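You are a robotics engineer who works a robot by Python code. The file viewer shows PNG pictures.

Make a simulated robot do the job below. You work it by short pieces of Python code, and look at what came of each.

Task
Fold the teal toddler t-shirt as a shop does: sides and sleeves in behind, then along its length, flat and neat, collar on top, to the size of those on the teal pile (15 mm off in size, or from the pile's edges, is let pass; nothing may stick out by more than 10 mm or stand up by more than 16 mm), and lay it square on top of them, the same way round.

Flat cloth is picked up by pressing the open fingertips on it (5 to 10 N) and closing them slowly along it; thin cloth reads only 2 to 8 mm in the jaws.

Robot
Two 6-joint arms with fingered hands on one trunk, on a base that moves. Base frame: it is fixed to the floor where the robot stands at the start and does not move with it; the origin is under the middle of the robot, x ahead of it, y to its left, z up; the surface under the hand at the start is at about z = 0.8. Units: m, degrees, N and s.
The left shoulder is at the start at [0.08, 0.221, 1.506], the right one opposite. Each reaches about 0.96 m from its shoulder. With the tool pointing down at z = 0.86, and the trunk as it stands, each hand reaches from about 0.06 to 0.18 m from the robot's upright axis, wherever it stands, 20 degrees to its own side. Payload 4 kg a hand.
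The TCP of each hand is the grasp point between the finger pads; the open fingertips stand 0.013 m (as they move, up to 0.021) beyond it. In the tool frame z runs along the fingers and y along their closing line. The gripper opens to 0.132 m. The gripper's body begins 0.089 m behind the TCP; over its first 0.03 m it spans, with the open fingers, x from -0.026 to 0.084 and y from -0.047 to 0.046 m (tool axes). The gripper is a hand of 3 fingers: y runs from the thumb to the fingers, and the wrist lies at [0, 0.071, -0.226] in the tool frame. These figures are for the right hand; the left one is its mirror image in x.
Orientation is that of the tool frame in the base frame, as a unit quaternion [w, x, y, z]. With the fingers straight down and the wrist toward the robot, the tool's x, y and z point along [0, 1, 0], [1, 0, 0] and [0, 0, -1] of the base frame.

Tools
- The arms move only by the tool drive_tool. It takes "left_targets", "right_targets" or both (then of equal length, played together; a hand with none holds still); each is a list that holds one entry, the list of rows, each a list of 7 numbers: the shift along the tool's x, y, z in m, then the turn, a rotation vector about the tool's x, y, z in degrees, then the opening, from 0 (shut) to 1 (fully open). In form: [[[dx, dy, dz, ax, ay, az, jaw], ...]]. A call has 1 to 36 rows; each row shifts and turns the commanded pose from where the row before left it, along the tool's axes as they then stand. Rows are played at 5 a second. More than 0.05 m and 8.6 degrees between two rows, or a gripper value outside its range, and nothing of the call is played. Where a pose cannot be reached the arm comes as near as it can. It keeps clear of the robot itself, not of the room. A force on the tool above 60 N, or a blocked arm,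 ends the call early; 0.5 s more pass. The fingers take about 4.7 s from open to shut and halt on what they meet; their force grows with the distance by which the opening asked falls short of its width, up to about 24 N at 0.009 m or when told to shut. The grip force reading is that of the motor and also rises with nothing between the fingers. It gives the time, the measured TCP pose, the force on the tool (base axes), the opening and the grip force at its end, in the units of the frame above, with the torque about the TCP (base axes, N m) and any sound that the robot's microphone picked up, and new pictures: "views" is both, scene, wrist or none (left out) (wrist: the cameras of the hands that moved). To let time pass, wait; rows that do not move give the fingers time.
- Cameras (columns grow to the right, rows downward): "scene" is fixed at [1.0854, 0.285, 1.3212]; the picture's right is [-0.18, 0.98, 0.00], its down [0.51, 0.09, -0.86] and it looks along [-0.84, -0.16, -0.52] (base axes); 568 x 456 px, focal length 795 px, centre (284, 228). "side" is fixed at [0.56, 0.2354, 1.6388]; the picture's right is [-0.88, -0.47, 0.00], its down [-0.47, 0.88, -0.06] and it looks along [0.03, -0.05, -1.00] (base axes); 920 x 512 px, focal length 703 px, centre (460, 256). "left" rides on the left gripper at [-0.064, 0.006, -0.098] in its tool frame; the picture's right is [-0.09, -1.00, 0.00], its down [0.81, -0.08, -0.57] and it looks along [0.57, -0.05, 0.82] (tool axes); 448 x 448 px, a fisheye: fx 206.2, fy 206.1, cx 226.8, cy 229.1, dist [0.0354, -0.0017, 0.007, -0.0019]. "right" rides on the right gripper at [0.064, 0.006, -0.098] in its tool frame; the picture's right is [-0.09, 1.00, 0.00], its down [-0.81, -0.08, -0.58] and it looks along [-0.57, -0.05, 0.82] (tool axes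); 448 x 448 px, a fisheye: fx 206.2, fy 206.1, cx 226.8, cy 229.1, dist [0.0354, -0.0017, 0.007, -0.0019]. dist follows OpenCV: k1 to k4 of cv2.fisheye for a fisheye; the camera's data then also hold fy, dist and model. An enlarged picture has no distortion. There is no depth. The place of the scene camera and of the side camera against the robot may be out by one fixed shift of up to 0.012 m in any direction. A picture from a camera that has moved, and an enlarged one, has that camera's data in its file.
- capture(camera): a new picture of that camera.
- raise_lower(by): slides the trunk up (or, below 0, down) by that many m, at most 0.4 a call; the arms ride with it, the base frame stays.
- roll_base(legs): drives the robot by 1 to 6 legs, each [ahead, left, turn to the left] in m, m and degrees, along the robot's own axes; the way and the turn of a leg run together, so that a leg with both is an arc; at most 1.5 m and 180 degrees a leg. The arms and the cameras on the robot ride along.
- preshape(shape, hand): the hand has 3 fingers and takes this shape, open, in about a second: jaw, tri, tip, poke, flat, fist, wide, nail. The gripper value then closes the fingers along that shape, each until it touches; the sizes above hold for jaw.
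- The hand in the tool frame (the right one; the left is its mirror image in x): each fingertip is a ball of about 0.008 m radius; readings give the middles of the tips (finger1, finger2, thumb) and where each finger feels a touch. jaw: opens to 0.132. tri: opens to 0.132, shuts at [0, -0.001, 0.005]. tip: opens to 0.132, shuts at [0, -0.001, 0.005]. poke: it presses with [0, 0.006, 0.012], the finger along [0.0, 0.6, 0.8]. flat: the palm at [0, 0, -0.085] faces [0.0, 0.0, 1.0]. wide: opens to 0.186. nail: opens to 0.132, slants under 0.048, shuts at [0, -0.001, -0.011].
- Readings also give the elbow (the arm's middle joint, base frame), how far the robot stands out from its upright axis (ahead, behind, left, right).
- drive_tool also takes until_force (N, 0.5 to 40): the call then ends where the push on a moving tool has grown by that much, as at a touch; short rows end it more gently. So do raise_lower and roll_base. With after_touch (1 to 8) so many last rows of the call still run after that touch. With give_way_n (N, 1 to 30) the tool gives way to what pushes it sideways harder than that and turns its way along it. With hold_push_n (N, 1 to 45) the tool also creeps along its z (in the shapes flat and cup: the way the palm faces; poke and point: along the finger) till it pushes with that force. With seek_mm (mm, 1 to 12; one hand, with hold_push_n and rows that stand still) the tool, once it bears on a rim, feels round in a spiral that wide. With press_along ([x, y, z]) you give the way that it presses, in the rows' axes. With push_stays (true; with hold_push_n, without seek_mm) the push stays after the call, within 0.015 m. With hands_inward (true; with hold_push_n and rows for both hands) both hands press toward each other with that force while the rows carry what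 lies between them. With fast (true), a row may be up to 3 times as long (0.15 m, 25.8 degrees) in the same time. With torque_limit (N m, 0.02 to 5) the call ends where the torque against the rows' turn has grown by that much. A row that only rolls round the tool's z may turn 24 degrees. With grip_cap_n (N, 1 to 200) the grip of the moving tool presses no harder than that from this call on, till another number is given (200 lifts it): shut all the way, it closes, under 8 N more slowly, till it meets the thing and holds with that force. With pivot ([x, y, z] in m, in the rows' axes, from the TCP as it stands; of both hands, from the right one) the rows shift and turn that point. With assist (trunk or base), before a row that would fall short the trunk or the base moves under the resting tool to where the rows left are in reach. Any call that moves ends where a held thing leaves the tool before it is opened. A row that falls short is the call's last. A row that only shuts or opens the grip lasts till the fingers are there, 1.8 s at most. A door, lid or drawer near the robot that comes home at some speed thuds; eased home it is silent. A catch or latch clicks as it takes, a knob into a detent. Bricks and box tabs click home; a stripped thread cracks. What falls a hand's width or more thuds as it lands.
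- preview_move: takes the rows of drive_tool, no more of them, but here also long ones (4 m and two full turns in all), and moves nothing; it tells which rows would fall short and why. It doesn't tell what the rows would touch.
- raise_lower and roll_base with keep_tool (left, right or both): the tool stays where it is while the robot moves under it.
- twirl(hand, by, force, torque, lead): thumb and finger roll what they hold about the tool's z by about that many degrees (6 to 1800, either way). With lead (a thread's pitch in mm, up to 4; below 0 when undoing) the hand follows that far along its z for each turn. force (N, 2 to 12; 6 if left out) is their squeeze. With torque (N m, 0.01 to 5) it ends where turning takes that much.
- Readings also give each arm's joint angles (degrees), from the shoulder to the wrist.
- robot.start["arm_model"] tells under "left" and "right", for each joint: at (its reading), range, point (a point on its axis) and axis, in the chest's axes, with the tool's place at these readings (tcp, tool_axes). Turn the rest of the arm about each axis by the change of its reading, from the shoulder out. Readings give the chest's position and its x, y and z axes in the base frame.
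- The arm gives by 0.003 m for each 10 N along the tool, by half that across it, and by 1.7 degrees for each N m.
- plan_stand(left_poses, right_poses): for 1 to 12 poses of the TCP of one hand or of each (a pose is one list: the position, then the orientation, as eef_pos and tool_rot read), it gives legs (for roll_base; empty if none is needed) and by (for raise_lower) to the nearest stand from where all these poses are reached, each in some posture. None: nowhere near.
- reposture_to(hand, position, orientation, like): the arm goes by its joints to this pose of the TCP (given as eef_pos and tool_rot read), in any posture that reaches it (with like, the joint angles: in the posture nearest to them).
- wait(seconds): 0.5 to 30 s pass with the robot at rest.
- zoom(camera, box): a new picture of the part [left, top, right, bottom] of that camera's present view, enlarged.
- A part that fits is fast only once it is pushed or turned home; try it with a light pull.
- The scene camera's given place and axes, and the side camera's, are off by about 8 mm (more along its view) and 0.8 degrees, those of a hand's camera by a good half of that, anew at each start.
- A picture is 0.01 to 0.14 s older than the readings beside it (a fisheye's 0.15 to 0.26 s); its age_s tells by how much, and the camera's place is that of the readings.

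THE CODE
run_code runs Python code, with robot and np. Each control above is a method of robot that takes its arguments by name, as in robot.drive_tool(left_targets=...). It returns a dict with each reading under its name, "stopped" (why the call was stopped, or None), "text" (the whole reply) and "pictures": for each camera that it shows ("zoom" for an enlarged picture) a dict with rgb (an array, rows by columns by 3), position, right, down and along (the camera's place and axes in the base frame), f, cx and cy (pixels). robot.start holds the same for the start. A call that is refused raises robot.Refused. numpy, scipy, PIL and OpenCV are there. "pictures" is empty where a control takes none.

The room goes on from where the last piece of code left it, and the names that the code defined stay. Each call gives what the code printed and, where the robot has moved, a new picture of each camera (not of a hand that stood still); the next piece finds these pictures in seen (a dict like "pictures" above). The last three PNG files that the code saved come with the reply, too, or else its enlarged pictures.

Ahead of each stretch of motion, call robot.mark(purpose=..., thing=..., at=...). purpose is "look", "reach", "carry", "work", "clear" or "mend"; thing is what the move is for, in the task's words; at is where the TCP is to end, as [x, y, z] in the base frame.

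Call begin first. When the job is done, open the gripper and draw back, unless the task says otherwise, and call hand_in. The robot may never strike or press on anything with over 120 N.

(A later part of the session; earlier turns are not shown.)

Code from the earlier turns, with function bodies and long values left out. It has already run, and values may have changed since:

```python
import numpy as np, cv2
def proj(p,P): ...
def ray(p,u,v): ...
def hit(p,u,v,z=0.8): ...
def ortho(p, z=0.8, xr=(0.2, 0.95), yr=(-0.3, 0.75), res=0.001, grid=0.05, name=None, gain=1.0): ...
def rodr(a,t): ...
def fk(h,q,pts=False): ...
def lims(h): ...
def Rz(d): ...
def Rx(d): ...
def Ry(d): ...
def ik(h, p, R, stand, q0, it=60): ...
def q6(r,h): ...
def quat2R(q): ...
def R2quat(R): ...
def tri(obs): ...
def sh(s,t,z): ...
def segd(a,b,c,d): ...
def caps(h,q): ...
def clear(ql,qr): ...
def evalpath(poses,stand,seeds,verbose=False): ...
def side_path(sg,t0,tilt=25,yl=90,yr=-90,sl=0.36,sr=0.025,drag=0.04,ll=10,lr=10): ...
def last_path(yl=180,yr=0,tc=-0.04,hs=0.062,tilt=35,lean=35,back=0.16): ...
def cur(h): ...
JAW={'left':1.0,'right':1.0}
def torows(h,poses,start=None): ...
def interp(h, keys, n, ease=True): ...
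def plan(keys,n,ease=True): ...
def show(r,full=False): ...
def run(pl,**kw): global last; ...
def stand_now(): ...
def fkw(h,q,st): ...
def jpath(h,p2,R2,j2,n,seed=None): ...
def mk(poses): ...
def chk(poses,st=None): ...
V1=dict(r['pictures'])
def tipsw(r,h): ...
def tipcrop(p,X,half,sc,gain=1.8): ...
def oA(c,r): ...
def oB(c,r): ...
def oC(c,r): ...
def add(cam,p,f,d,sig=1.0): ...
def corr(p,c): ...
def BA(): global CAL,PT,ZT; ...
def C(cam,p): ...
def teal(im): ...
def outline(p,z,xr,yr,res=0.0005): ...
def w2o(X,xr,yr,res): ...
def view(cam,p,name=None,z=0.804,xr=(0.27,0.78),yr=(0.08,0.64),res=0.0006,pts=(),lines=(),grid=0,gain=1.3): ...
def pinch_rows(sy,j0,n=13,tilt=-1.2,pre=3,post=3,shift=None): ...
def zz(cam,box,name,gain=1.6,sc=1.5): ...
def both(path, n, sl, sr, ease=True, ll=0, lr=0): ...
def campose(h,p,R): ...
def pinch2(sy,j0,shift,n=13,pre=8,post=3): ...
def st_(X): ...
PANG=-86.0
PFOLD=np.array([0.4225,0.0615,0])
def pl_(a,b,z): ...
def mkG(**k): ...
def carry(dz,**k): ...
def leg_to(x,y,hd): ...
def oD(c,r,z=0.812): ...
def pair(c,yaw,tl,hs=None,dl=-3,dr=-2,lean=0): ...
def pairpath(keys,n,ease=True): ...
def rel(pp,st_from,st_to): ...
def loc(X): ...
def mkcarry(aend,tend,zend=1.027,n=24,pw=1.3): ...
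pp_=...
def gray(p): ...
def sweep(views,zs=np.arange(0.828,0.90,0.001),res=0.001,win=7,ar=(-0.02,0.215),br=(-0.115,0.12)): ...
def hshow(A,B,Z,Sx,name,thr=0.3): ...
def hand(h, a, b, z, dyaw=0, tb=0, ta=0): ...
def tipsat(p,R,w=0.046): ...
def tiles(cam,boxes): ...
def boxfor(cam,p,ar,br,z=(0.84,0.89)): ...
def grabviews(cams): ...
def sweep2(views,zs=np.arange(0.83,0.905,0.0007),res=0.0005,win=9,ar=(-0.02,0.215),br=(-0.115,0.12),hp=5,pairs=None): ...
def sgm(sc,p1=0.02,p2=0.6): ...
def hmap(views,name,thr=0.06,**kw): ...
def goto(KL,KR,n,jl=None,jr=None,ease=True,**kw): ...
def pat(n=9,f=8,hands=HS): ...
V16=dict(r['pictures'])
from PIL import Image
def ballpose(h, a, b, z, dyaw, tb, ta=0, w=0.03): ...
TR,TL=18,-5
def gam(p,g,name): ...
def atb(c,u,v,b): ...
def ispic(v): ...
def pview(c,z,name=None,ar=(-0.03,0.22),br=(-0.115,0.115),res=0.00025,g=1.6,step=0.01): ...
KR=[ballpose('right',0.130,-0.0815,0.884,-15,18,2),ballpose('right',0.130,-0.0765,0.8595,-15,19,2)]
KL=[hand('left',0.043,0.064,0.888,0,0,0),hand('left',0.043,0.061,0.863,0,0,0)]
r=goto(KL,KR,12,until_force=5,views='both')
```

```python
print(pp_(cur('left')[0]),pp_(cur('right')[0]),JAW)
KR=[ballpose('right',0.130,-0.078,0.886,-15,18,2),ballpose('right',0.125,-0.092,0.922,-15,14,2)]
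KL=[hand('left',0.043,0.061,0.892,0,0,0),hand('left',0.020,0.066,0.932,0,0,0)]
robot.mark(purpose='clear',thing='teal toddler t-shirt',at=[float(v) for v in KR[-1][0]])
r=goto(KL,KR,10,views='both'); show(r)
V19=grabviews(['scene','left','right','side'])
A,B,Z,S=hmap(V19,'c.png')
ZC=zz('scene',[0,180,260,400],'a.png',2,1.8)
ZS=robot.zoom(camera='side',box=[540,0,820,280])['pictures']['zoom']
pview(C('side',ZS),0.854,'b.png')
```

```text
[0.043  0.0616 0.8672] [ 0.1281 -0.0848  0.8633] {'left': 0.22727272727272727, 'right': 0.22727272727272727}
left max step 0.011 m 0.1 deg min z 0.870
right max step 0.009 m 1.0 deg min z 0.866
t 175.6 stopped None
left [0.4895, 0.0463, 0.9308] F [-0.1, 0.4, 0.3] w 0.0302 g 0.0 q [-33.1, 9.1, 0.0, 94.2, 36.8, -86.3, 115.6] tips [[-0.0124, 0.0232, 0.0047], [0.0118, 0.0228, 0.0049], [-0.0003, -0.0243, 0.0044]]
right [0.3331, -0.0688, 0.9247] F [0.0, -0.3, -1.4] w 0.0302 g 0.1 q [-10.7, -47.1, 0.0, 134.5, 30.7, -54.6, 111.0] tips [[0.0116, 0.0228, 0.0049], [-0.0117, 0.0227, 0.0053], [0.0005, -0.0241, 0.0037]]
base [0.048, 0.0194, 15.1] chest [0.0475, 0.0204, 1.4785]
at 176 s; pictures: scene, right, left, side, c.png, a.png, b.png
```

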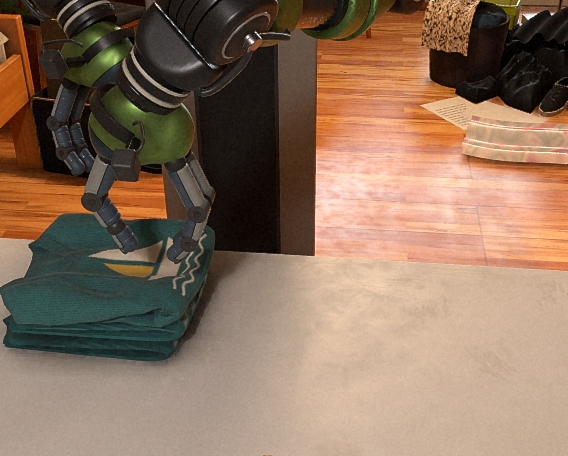

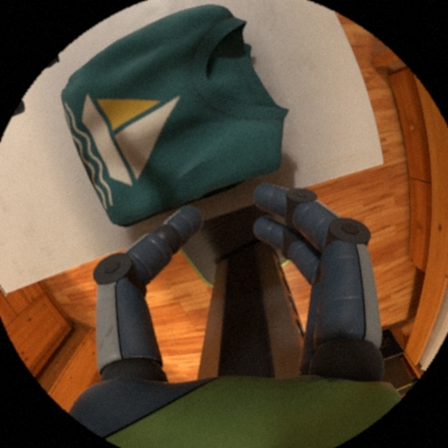

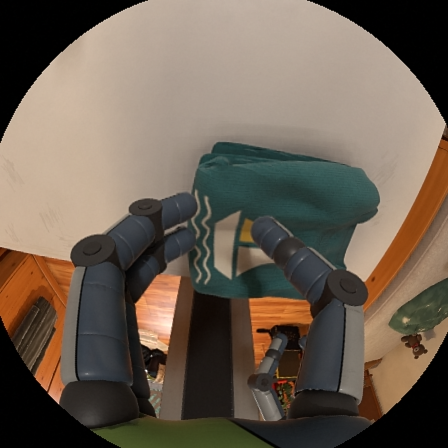

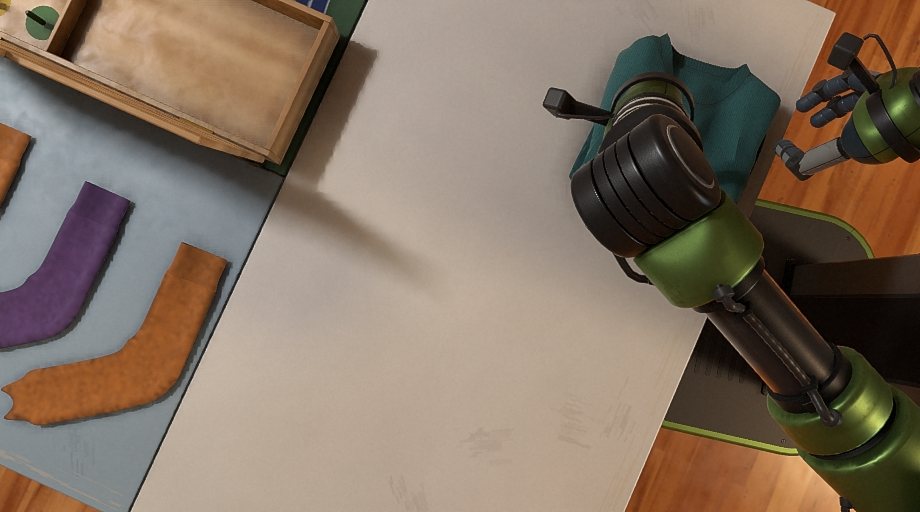

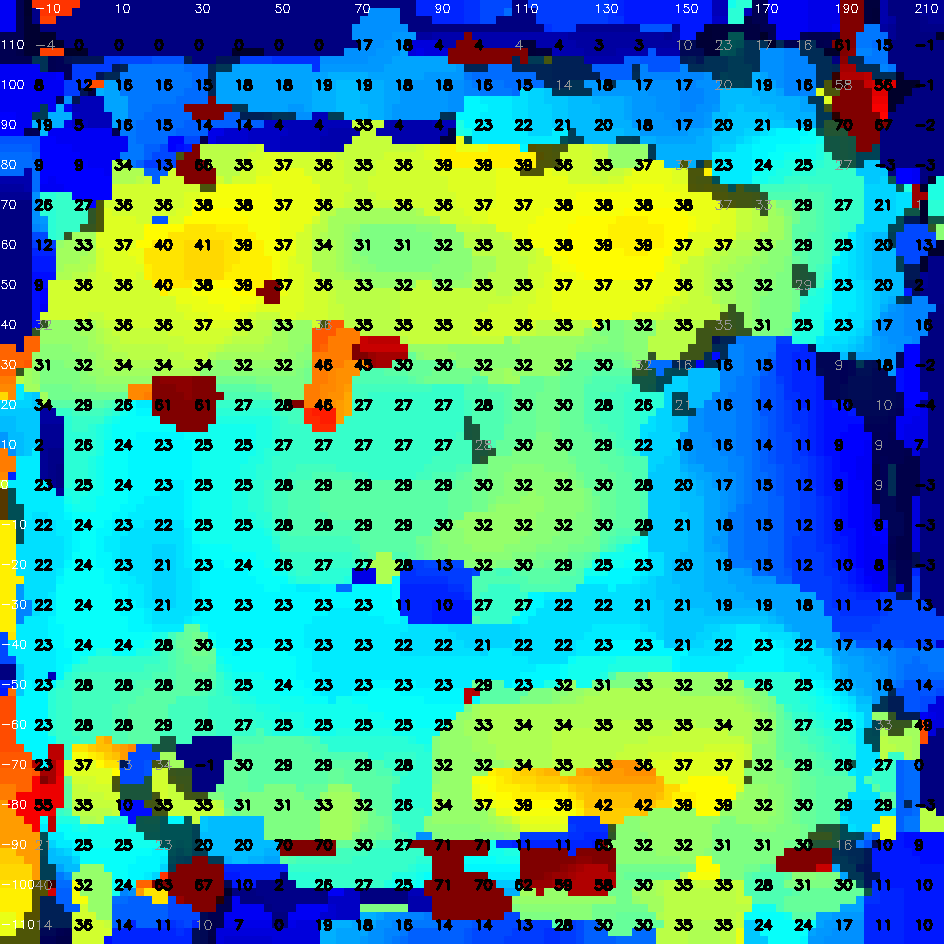

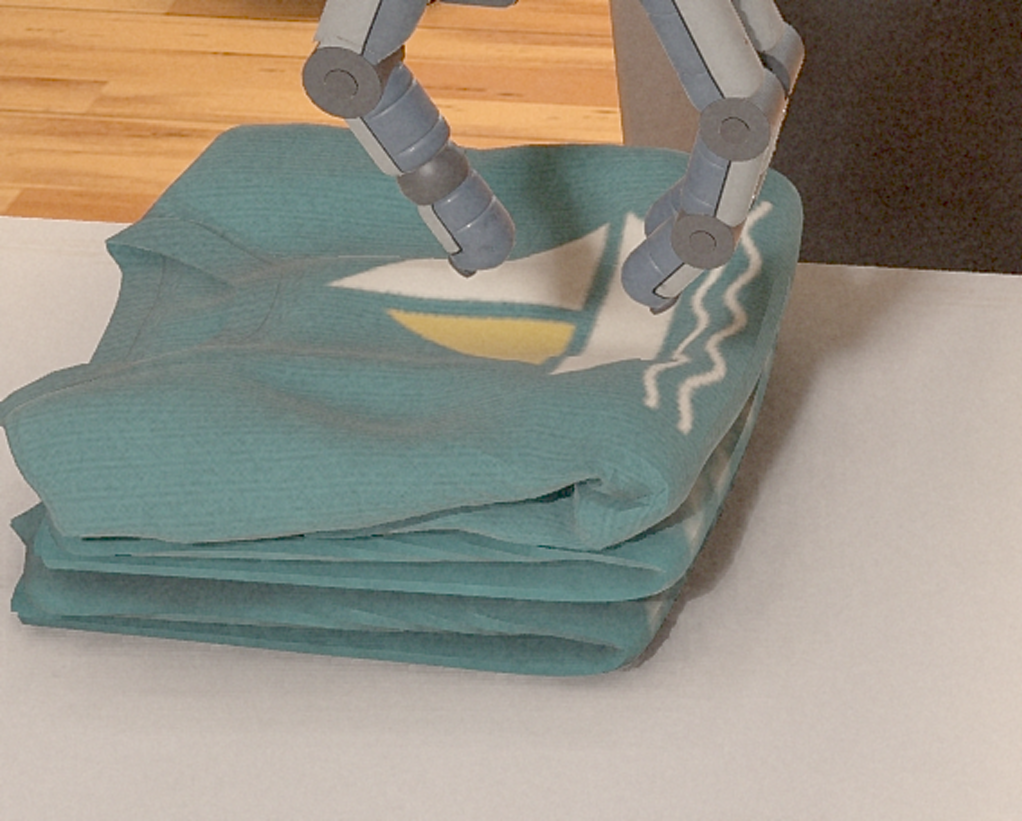

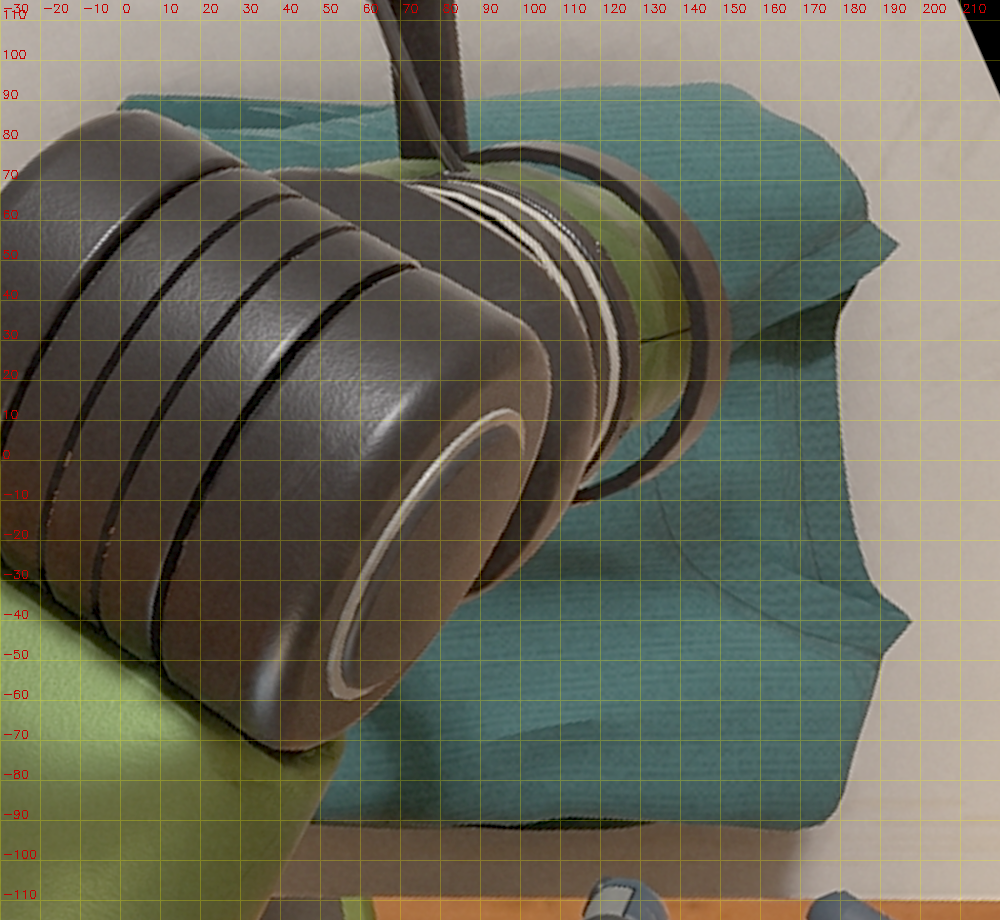

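```python
RA=ballpose('right',0.120,-0.110,0.8465,-15,16,2); LA=ballpose('left',0.124,0.113,0.8468,-15,TL,-2)
robot.mark(purpose='mend',thing='teal toddler t-shirt: push the far shoulder in',at=[float(v) for v in ballpose('left',0.124,0.0842,0.8515,-15,TL,-2.5)[0]])
r=goto([hand('left',0.090,0.118,0.902,-9,TL*0.6,-1),LA],[ballpose('right',0.122,-0.111,0.892,-15,15,2),RA],11)
show(r)
KR=[ballpose('right',0.120,-0.103,0.8465,-15,16,2),ballpose('right',0.120,-0.099,0.8465,-15,16,2),ballpose('right',0.120,-0.0965,0.8468,-15,16,2)]
KL=[ballpose('left',0.124,0.102,0.8465,-15,TL,-2),ballpose('left',0.124,0.093,0.8498,-15,TL,-2.5),ballpose('left',0.124,0.0838,0.8515,-15,TL,-2.5)]
r=goto(KL,KR,11,ease=False,until_force=4,views='both')
show(r)
print([pp_(t) for t in tipsw(r,'left')],[pp_(t) for t in tipsw(r,'right')])
zz('scene',[0,200,240,400],'a.png',2,1.8)
ZR=zz('right',[110,60,340,290],'b.png',1.8,2)
ZL=zz('left',[130,160,330,360],'c.png',1.8,2)
```

```text
left max step 0.020 m 2.2 deg min z 0.851
right max step 0.009 m 0.2 deg min z 0.849
t 178.2 stopped None
left [0.5502, -0.0553, 0.8505] F [0.6, 0.5, 0.9] w 0.0302 g 0.1 q [-40.5, 35.6, 0.0, 40.5, 41.1, -74.1, 95.5] tips [[-0.0124, 0.0232, 0.0047], [0.0118, 0.0228, 0.0049], [-0.0003, -0.0243, 0.0044]]
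right [0.3144, -0.0643, 0.8487] F [-0.7, -0.9, -0.4] w 0.0302 g 0.0 q [-20.7, -46.8, 0.0, 120.8, 31.7, -36.5, 111.8] tips [[0.0116, 0.0228, 0.0049], [-0.0117, 0.0227, 0.0053], [0.0005, -0.0241, 0.0037]]
base [0.048, 0.0194, 15.1] chest [0.0483, 0.0196, 1.4786]
left max step 0.003 m 0.1 deg min z 0.850
right max step 0.002 m 0.1 deg min z 0.849
t 180.9 stopped None
left [0.5215, -0.0577, 0.8552] F [1.0, 0.5, 0.9] w 0.0294 g 0.1 q [-42.2, 29.2, 0.0, 52.3, 39.8, -77.4, 100.7] tips [[-0.0124, 0.0232, 0.0047], [0.0118, 0.0228, 0.0049], [-0.0003, -0.0243, 0.0044]]
right [0.3269, -0.0634, 0.8499] F [-0.5, -0.7, -1.3] w 0.0305 g 0.0 q [-17.3, -45.4, 0.0, 120.6, 32.9, -39.1, 108.5] tips [[0.0116, 0.0228, 0.0049], [-0.0117, 0.0227, 0.0053], [-0.0002, -0.0253, 0.0036]]
base [0.048, 0.0194, 15.1] chest [0.048, 0.0198, 1.4786]
[array([0.1063, 0.1079, 0.8497]), array([0.1006, 0.0845, 0.8519]), array([0.1492, 0.0841, 0.8503])] [array([ 0.1431, -0.0978,  0.8475]), array([ 0.137 , -0.1193,  0.8407]), array([ 0.0936, -0.0967,  0.8474])]
at 181 s; pictures: scene, right, left, side, a.png, b.png, c.png
```

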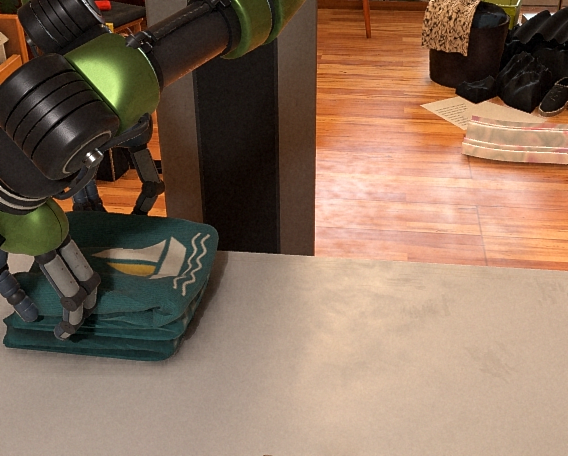

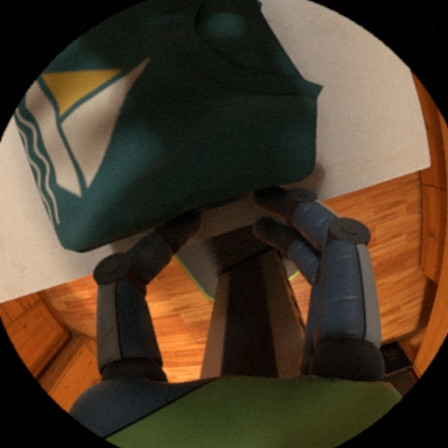

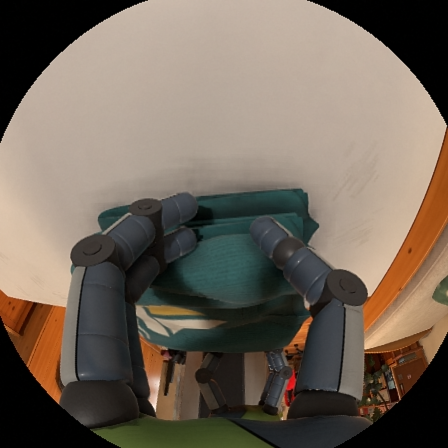

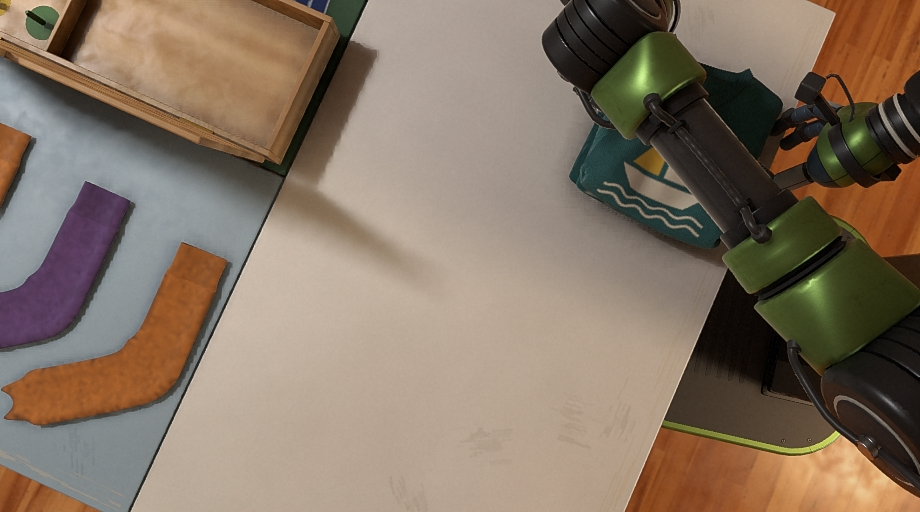

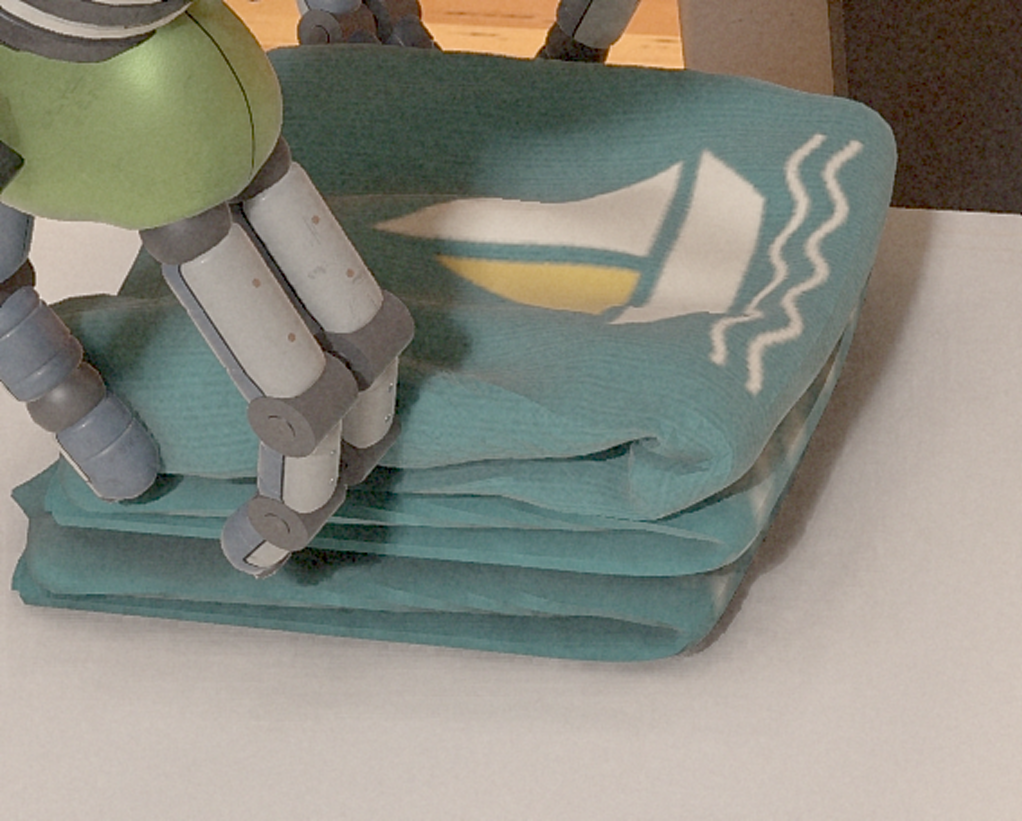

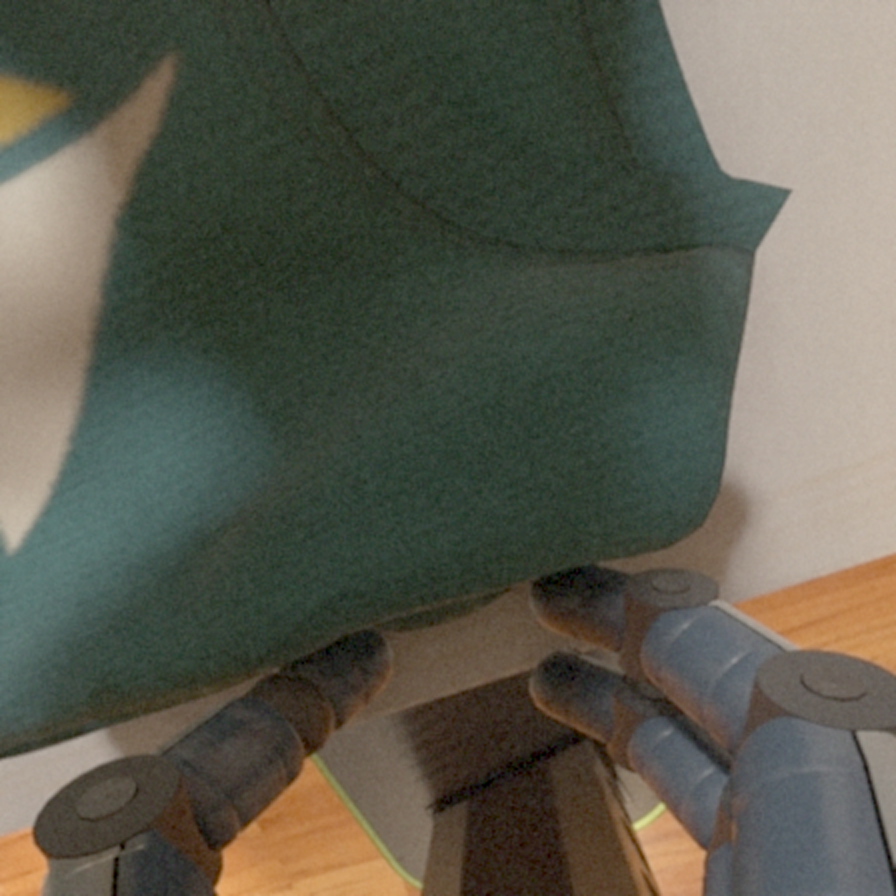

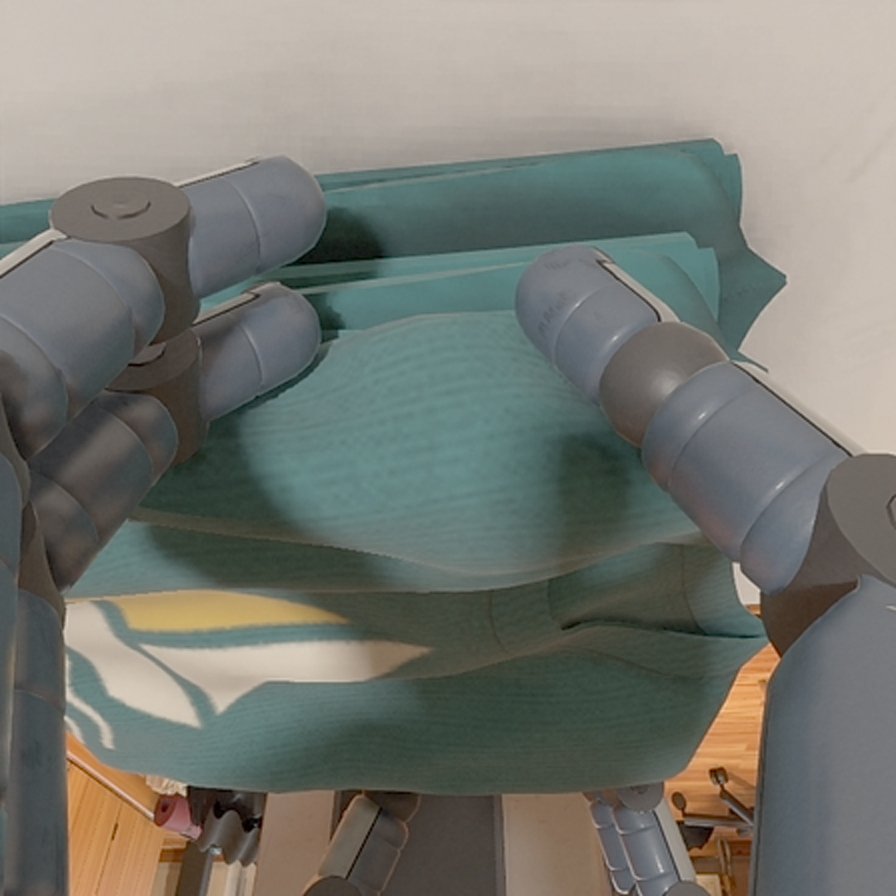

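```python
R4=ballpose('right',0.120,-0.114,0.850,-15,15,2); L4=ballpose('left',0.124,0.110,0.8515,-15,TL,-2.5)
robot.mark(purpose='clear',thing='teal toddler t-shirt',at=[float(v) for v in L4[0]])
r=goto([L4],[R4],7,views='both'); show(r)
ZC=zz('scene',[0,200,240,400],'a.png',2,1.8)
ZR=zz('right',[60,40,340,320],'b.png',2,2)
ZL=zz('left',[130,160,330,360],'c.png',1.8,2)
```

```text
left max step 0.005 m 0.1 deg min z 0.855
right max step 0.003 m 0.2 deg min z 0.850
t 182.7 stopped None
left [0.5467, -0.056, 0.8546] F [0.3, 0.4, 0.4] w 0.0302 g 0.0 q [-40.9, 35.0, 0.0, 42.4, 40.4, -75.5, 96.7] tips [[-0.0124, 0.0232, 0.0047], [0.0118, 0.0228, 0.0049], [-0.0003, -0.0243, 0.0044]]
right [0.3111, -0.065, 0.8524] F [0.1, -0.2, -0.9] w 0.0305 g 0.0 q [-21.8, -47.2, 0.0, 121.7, 29.7, -37.2, 114.6] tips [[0.0116, 0.0228, 0.0049], [-0.0117, 0.0227, 0.0053], [-0.0002, -0.0253, 0.0036]]
base [0.048, 0.0194, 15.1] chest [0.0484, 0.0195, 1.4785]
at 183 s; pictures: scene, right, left, side, a.png, b.png, c.png
```

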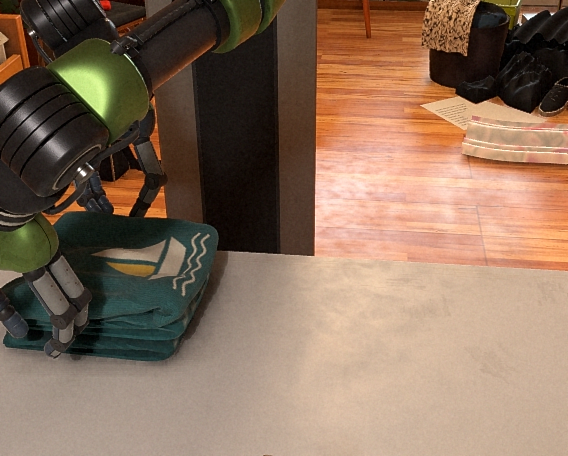

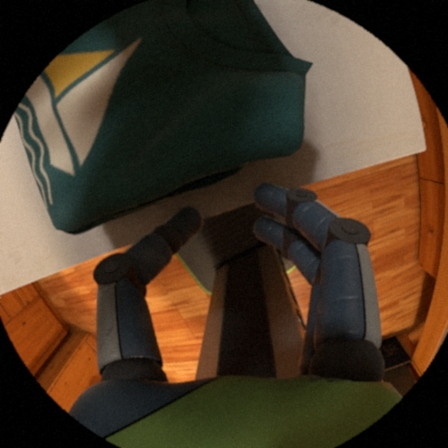

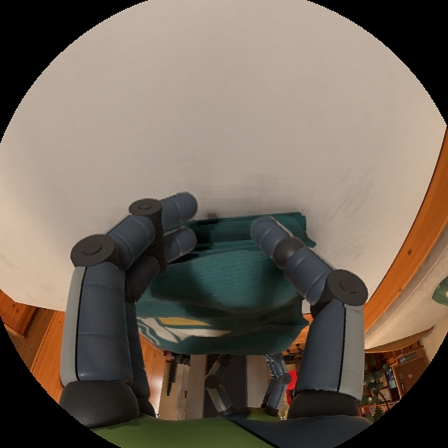

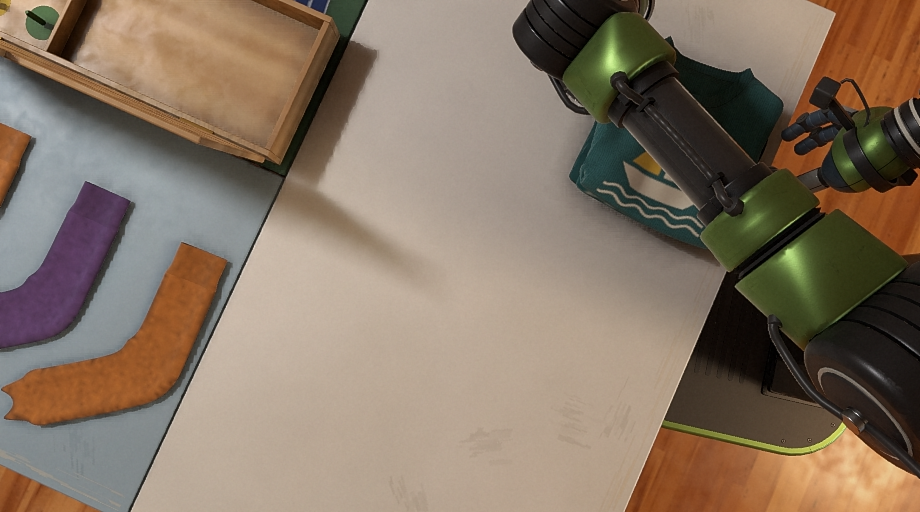

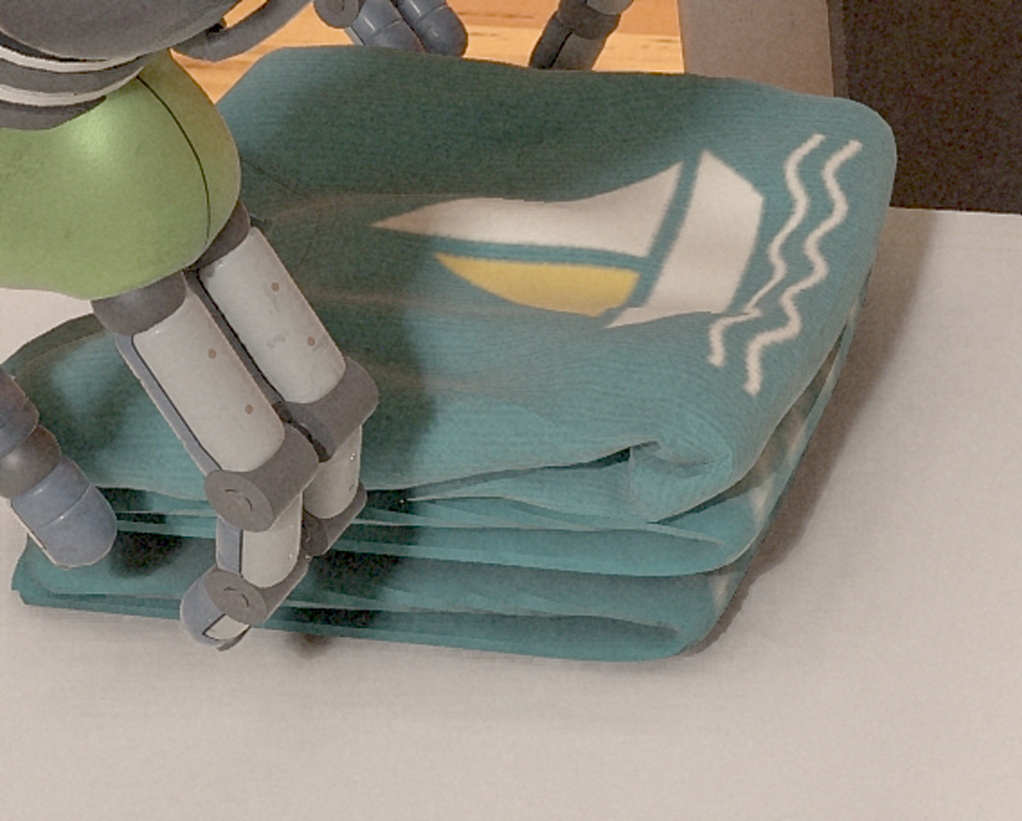

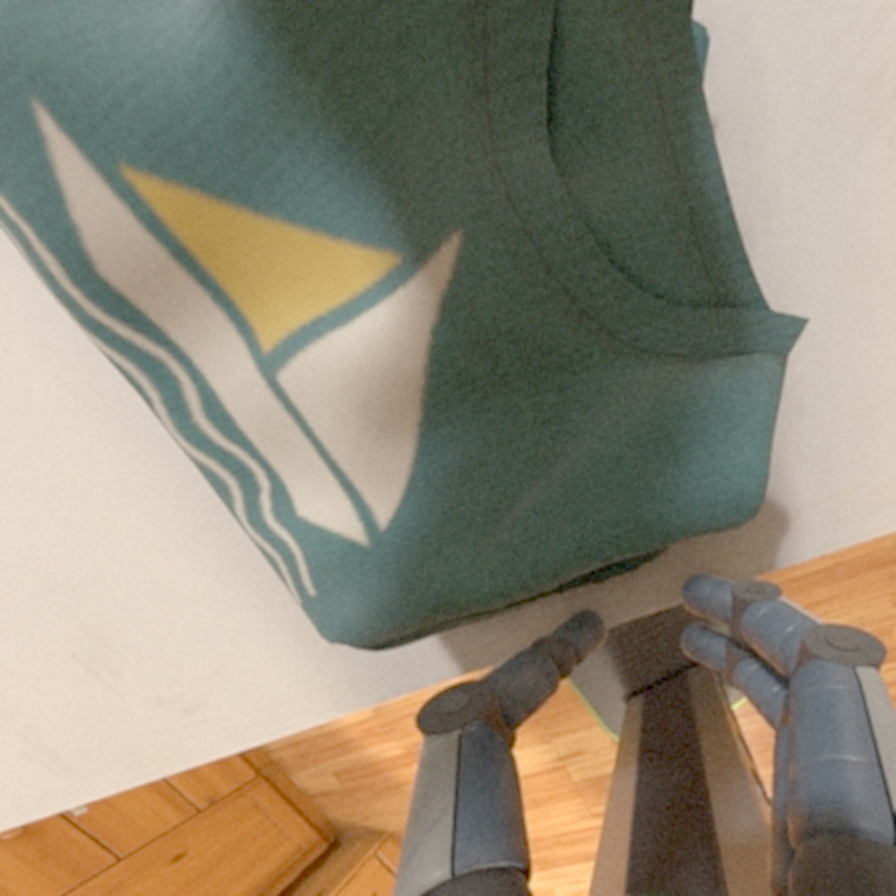

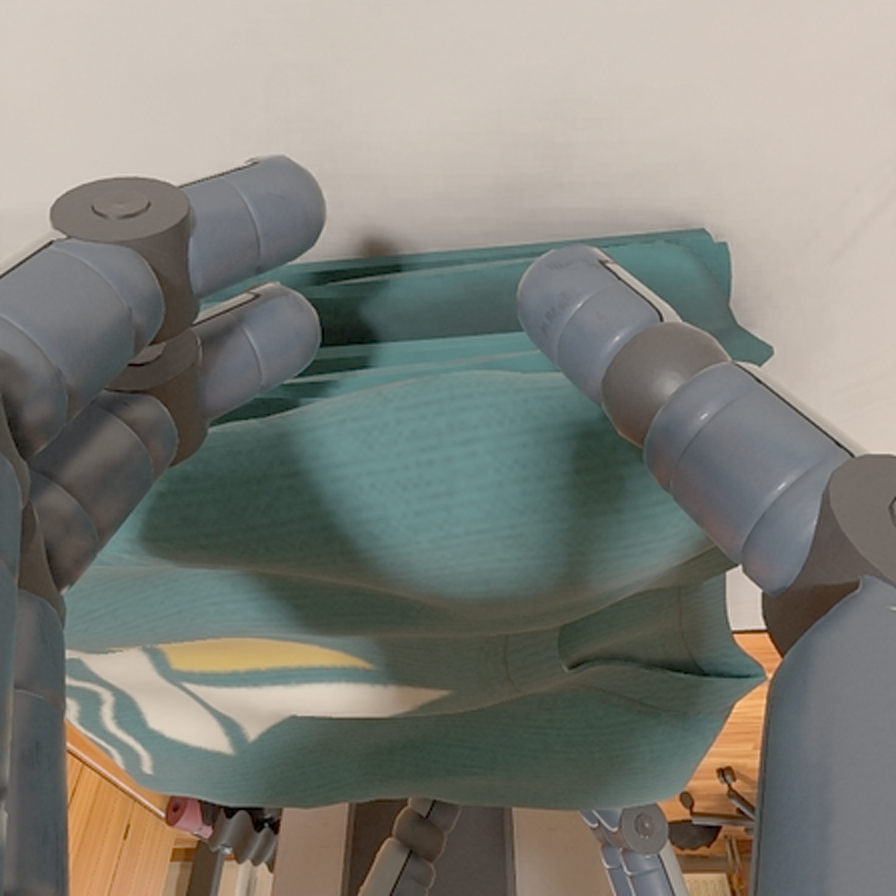

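```python
cr,cl,cc=C('right',ZR),C('left',ZL),C('scene',ZC)
for uv in [(668,548),(630,569),(580,585),(520,603),(450,627),(385,648)]:
    print('hem',pp_(hit(cr,uv[0]/2,uv[1]/2,0.849)))
for uv in [(750,518),(700,535),(660,548),(600,563),(520,593),(450,620),(385,642)]:
    print('top',pp_(hit(cr,uv[0]/2,uv[1]/2,0.862)))
for uv in [(280,47),(340,46),(400,50),(460,57),(540,69),(620,72),(700,75),(780,88),(850,98)]:
    print('sil scene',[np.round(atb(cc,uv[0]/1.8,uv[1]/1.8,b)*[1000,1000,1000]-[0,0,834],1).tolist() for b in (-0.075,-0.085)])
for uv in [(660,805),(600,810),(500,805),(400,798),(300,807),(220,800)]:
    print('sil left',[np.round(atb(cl,uv[0]/2,uv[1]/2,b)*[1000,1000,1000]-[0,0,834],1).tolist() for b in (-0.075,-0.085)])
for uv in [(540,372),(460,371),(400,382),(330,401),(270,418)]:
    X=pp_(hit(cl,uv[0]/2,uv[1]/2,0.845)); print('far edge',X)
```

```text
hem [ 0.1375 -0.0936  0.849 ]
hem [ 0.1211 -0.096   0.849 ]
hem [ 0.1   -0.095  0.849]
hem [ 0.0732 -0.0933  0.849 ]
hem [ 0.0387 -0.0924  0.849 ]
hem [ 0.0042 -0.0909  0.849 ]
top [ 0.1649 -0.0931  0.862 ]
top [ 0.1485 -0.0926  0.862 ]
top [ 0.1348 -0.092   0.862 ]
top [ 0.1137 -0.0895  0.862 ]
top [ 0.0819 -0.0893  0.862 ]
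top [ 0.051  -0.0893  0.862 ]
top [ 0.0204 -0.0883  0.862 ]
sil scene [[161.1, -75.0, 42.0], [165.5, -85.0, 36.1]]
sil scene [[143.7, -75.0, 43.4], [147.9, -85.0, 37.4]]
sil scene [[126.5, -75.0, 43.0], [130.5, -85.0, 37.1]]
sil scene [[109.5, -75.0, 41.7], [113.3, -85.0, 35.8]]
sil scene [[87.1, -75.0, 39.1], [90.6, -85.0, 33.1]]
sil scene [[64.4, -75.0, 39.3], [67.6, -85.0, 33.4]]
sil scene [[41.8, -75.0, 39.7], [44.7, -85.0, 33.8]]
sil scene [[19.6, -75.0, 36.8], [22.2, -85.0, 30.8]]
sil scene [[0.1, -75.0, 34.7], [2.5, -85.0, 28.7]]
sil left [[163.5, -75.0, 38.2], [164.3, -85.0, 35.7]]
sil left [[146.0, -75.0, 39.2], [146.1, -85.0, 36.7]]
sil left [[116.4, -75.0, 37.4], [115.4, -85.0, 34.9]]
sil left [[85.4, -75.0, 35.1], [83.3, -85.0, 32.4]]
sil left [[53.4, -75.0, 36.9], [50.1, -85.0, 34.3]]
sil left [[26.3, -75.0, 34.5], [21.9, -85.0, 31.8]]
far edge [0.1428 0.0861 0.845 ]
far edge [0.1282 0.0884 0.845 ]
far edge [0.1166 0.087  0.845 ]
far edge [0.102  0.0836 0.845 ]
far edge [0.0887 0.0803 0.845 ]
at 183 s; pictures: none, as the robot has not moved
```

```python
V20=grabviews(['scene','left','right','side'])
A,B,Z,S=hmap(V20,'c.png',pairs=[('scene','left'),('scene','right'),('left','right')])
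Z4=zz('left',[215,185,325,295],'b.png',1.8,2)
Z5=zz('scene',[0,270,210,370],'a.png',2,2)
```

```text
at 183 s; pictures: c.png, b.png, a.png
```

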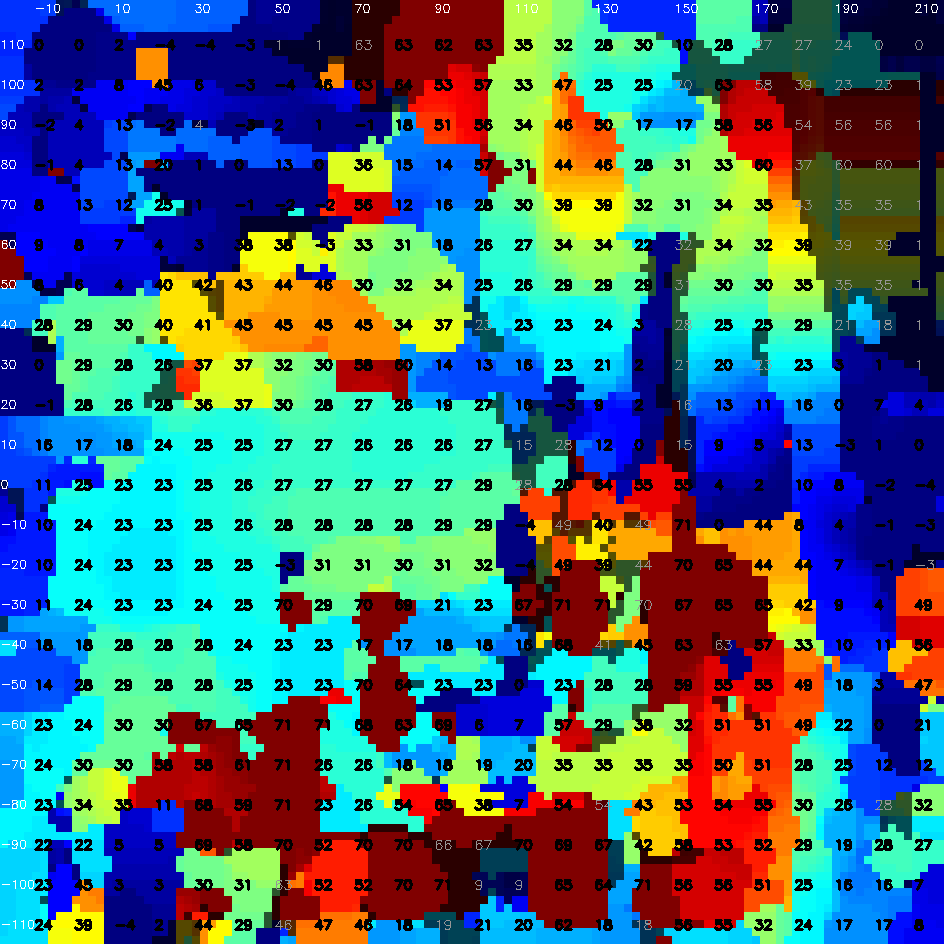

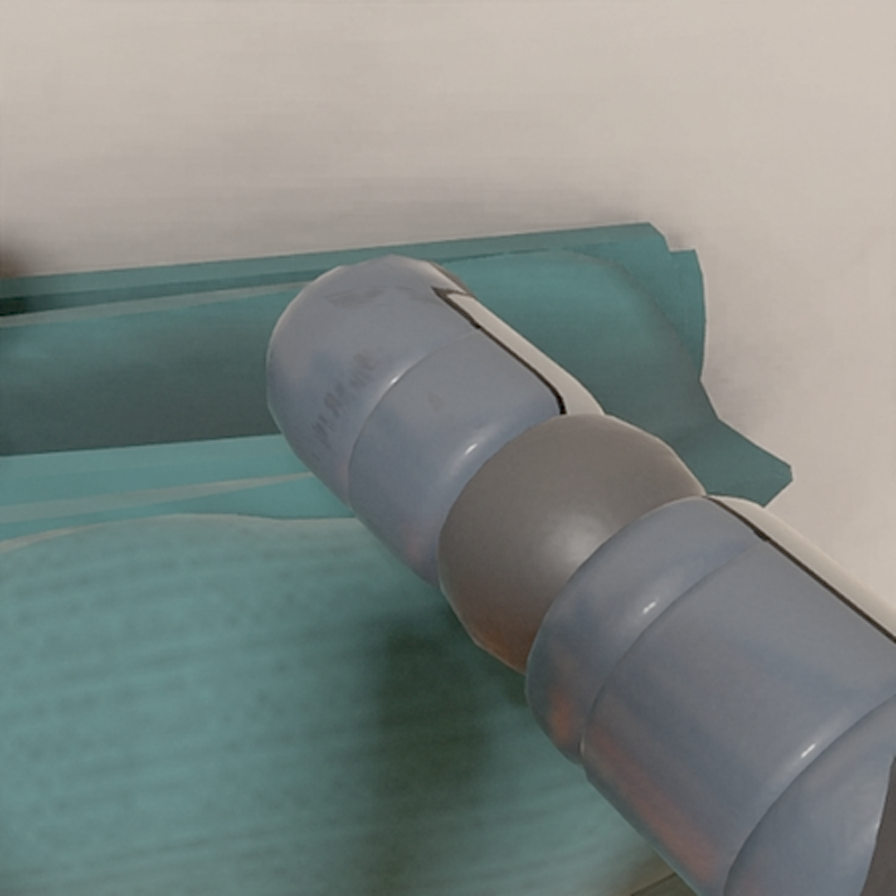

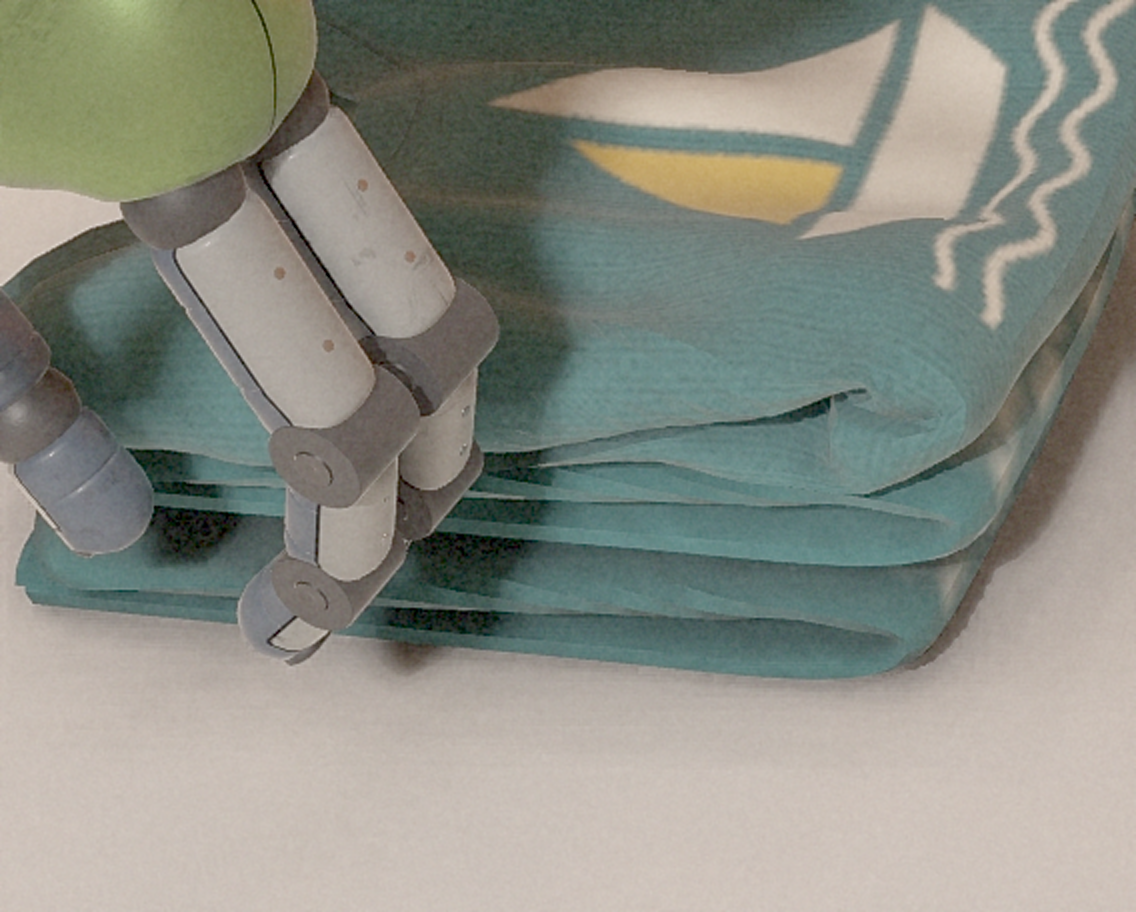

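```python
TR=19
KR=[ballpose('right',0.104,-0.1045,0.8462,-15,17,2),ballpose('right',0.099,-0.096,0.8490,-15,TR,2),ballpose('right',0.099,-0.0858,0.8504,-15,TR,2)]
KL=[ballpose('left',0.124,0.099,0.8480,-15,TL,-2.5),ballpose('left',0.124,0.0905,0.8505,-15,TL,-2.5),ballpose('left',0.124,0.082,0.8522,-15,TL,-2.5)]
robot.mark(purpose='mend',thing='teal toddler t-shirt: square the sides',at=[float(v) for v in KR[-1][0]])
r=goto(KL,KR,11,ease=False,until_force=4)
show(r)
print([pp_(t) for t in tipsw(r,'left')],[pp_(t) for t in tipsw(r,'right')])
R4=ballpose('right',0.099,-0.113,0.8515,-15,17,2); L4=ballpose('left',0.124,0.108,0.8522,-15,TL,-2.5)
pr_=interp('right',[R4+(JAW['right'],)],6,True); pr_+= [pr_[-1]]*3
pc=cur('left'); pl2=[(pc[0],pc[1],JAW['left'])]*2+interp('left',[L4+(JAW['left'],)],7,True)
robot.mark(purpose='clear',thing='teal toddler t-shirt',at=[float(v) for v in R4[0]])
r=run(mk({'left':pl2,'right':pr_}),views='both'); show(r)
ZC=zz('scene',[0,200,240,400],'a.png',2,1.8)
ZR=zz('right',[80,40,360,320],'b.png',2,2)
ZL=zz('left',[130,160,330,360],'c.png',1.8,2)
```

```text
left max step 0.003 m 0.1 deg min z 0.852
right max step 0.006 m 0.5 deg min z 0.849
t 185.6 stopped None
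left [0.5199, -0.0581, 0.8566] F [1.2, 0.6, 0.4] w 0.0302 g 0.1 q [-42.4, 28.7, 0.0, 53.4, 39.4, -77.8, 100.8] tips [[-0.0124, 0.0232, 0.0047], [0.0118, 0.0228, 0.0049], [-0.0003, -0.0243, 0.0044]]
right [0.3362, -0.0426, 0.8528] F [-0.8, -0.7, -1.1] w 0.0305 g 0.2 q [-28.4, -43.5, 0.0, 119.8, 20.9, -32.8, 124.9] tips [[0.0116, 0.0228, 0.0049], [-0.0117, 0.0227, 0.0053], [0.0002, -0.0244, 0.0041]]
base [0.048, 0.0194, 15.1] chest [0.0482, 0.0197, 1.4785]
[array([0.1068, 0.1065, 0.8513]), array([0.1008, 0.0831, 0.8533]), array([0.1494, 0.0823, 0.8516])] [array([ 0.123 , -0.0872,  0.8507]), array([ 0.1168, -0.1082,  0.8428]), array([ 0.0745, -0.0855,  0.8503])]
left max step 0.005 m 0.1 deg min z 0.856
right max step 0.005 m 0.4 deg min z 0.853
t 187.9 stopped None
left [0.5452, -0.0555, 0.8564] F [-0.1, 0.7, 0.7] w 0.0302 g 0.0 q [-40.9, 33.8, 0.0, 44.8, 40.2, -75.9, 97.5] tips [[-0.0124, 0.0232, 0.0047], [0.0118, 0.0228, 0.0049], [-0.0003, -0.0243, 0.0044]]
right [0.31, -0.0437, 0.8544] F [0.5, 0.6, -1.1] w 0.0305 g 0.2 q [-38.6, -45.8, 0.0, 121.2, 9.2, -30.7, 142.7] tips [[0.0116, 0.0228, 0.0049], [-0.0117, 0.0227, 0.0053], [0.0002, -0.0244, 0.0041]]
base [0.048, 0.0194, 15.1] chest [0.0485, 0.0195, 1.4785]
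at 188 s; pictures: scene, right, side, a.png, b.png, c.png
```

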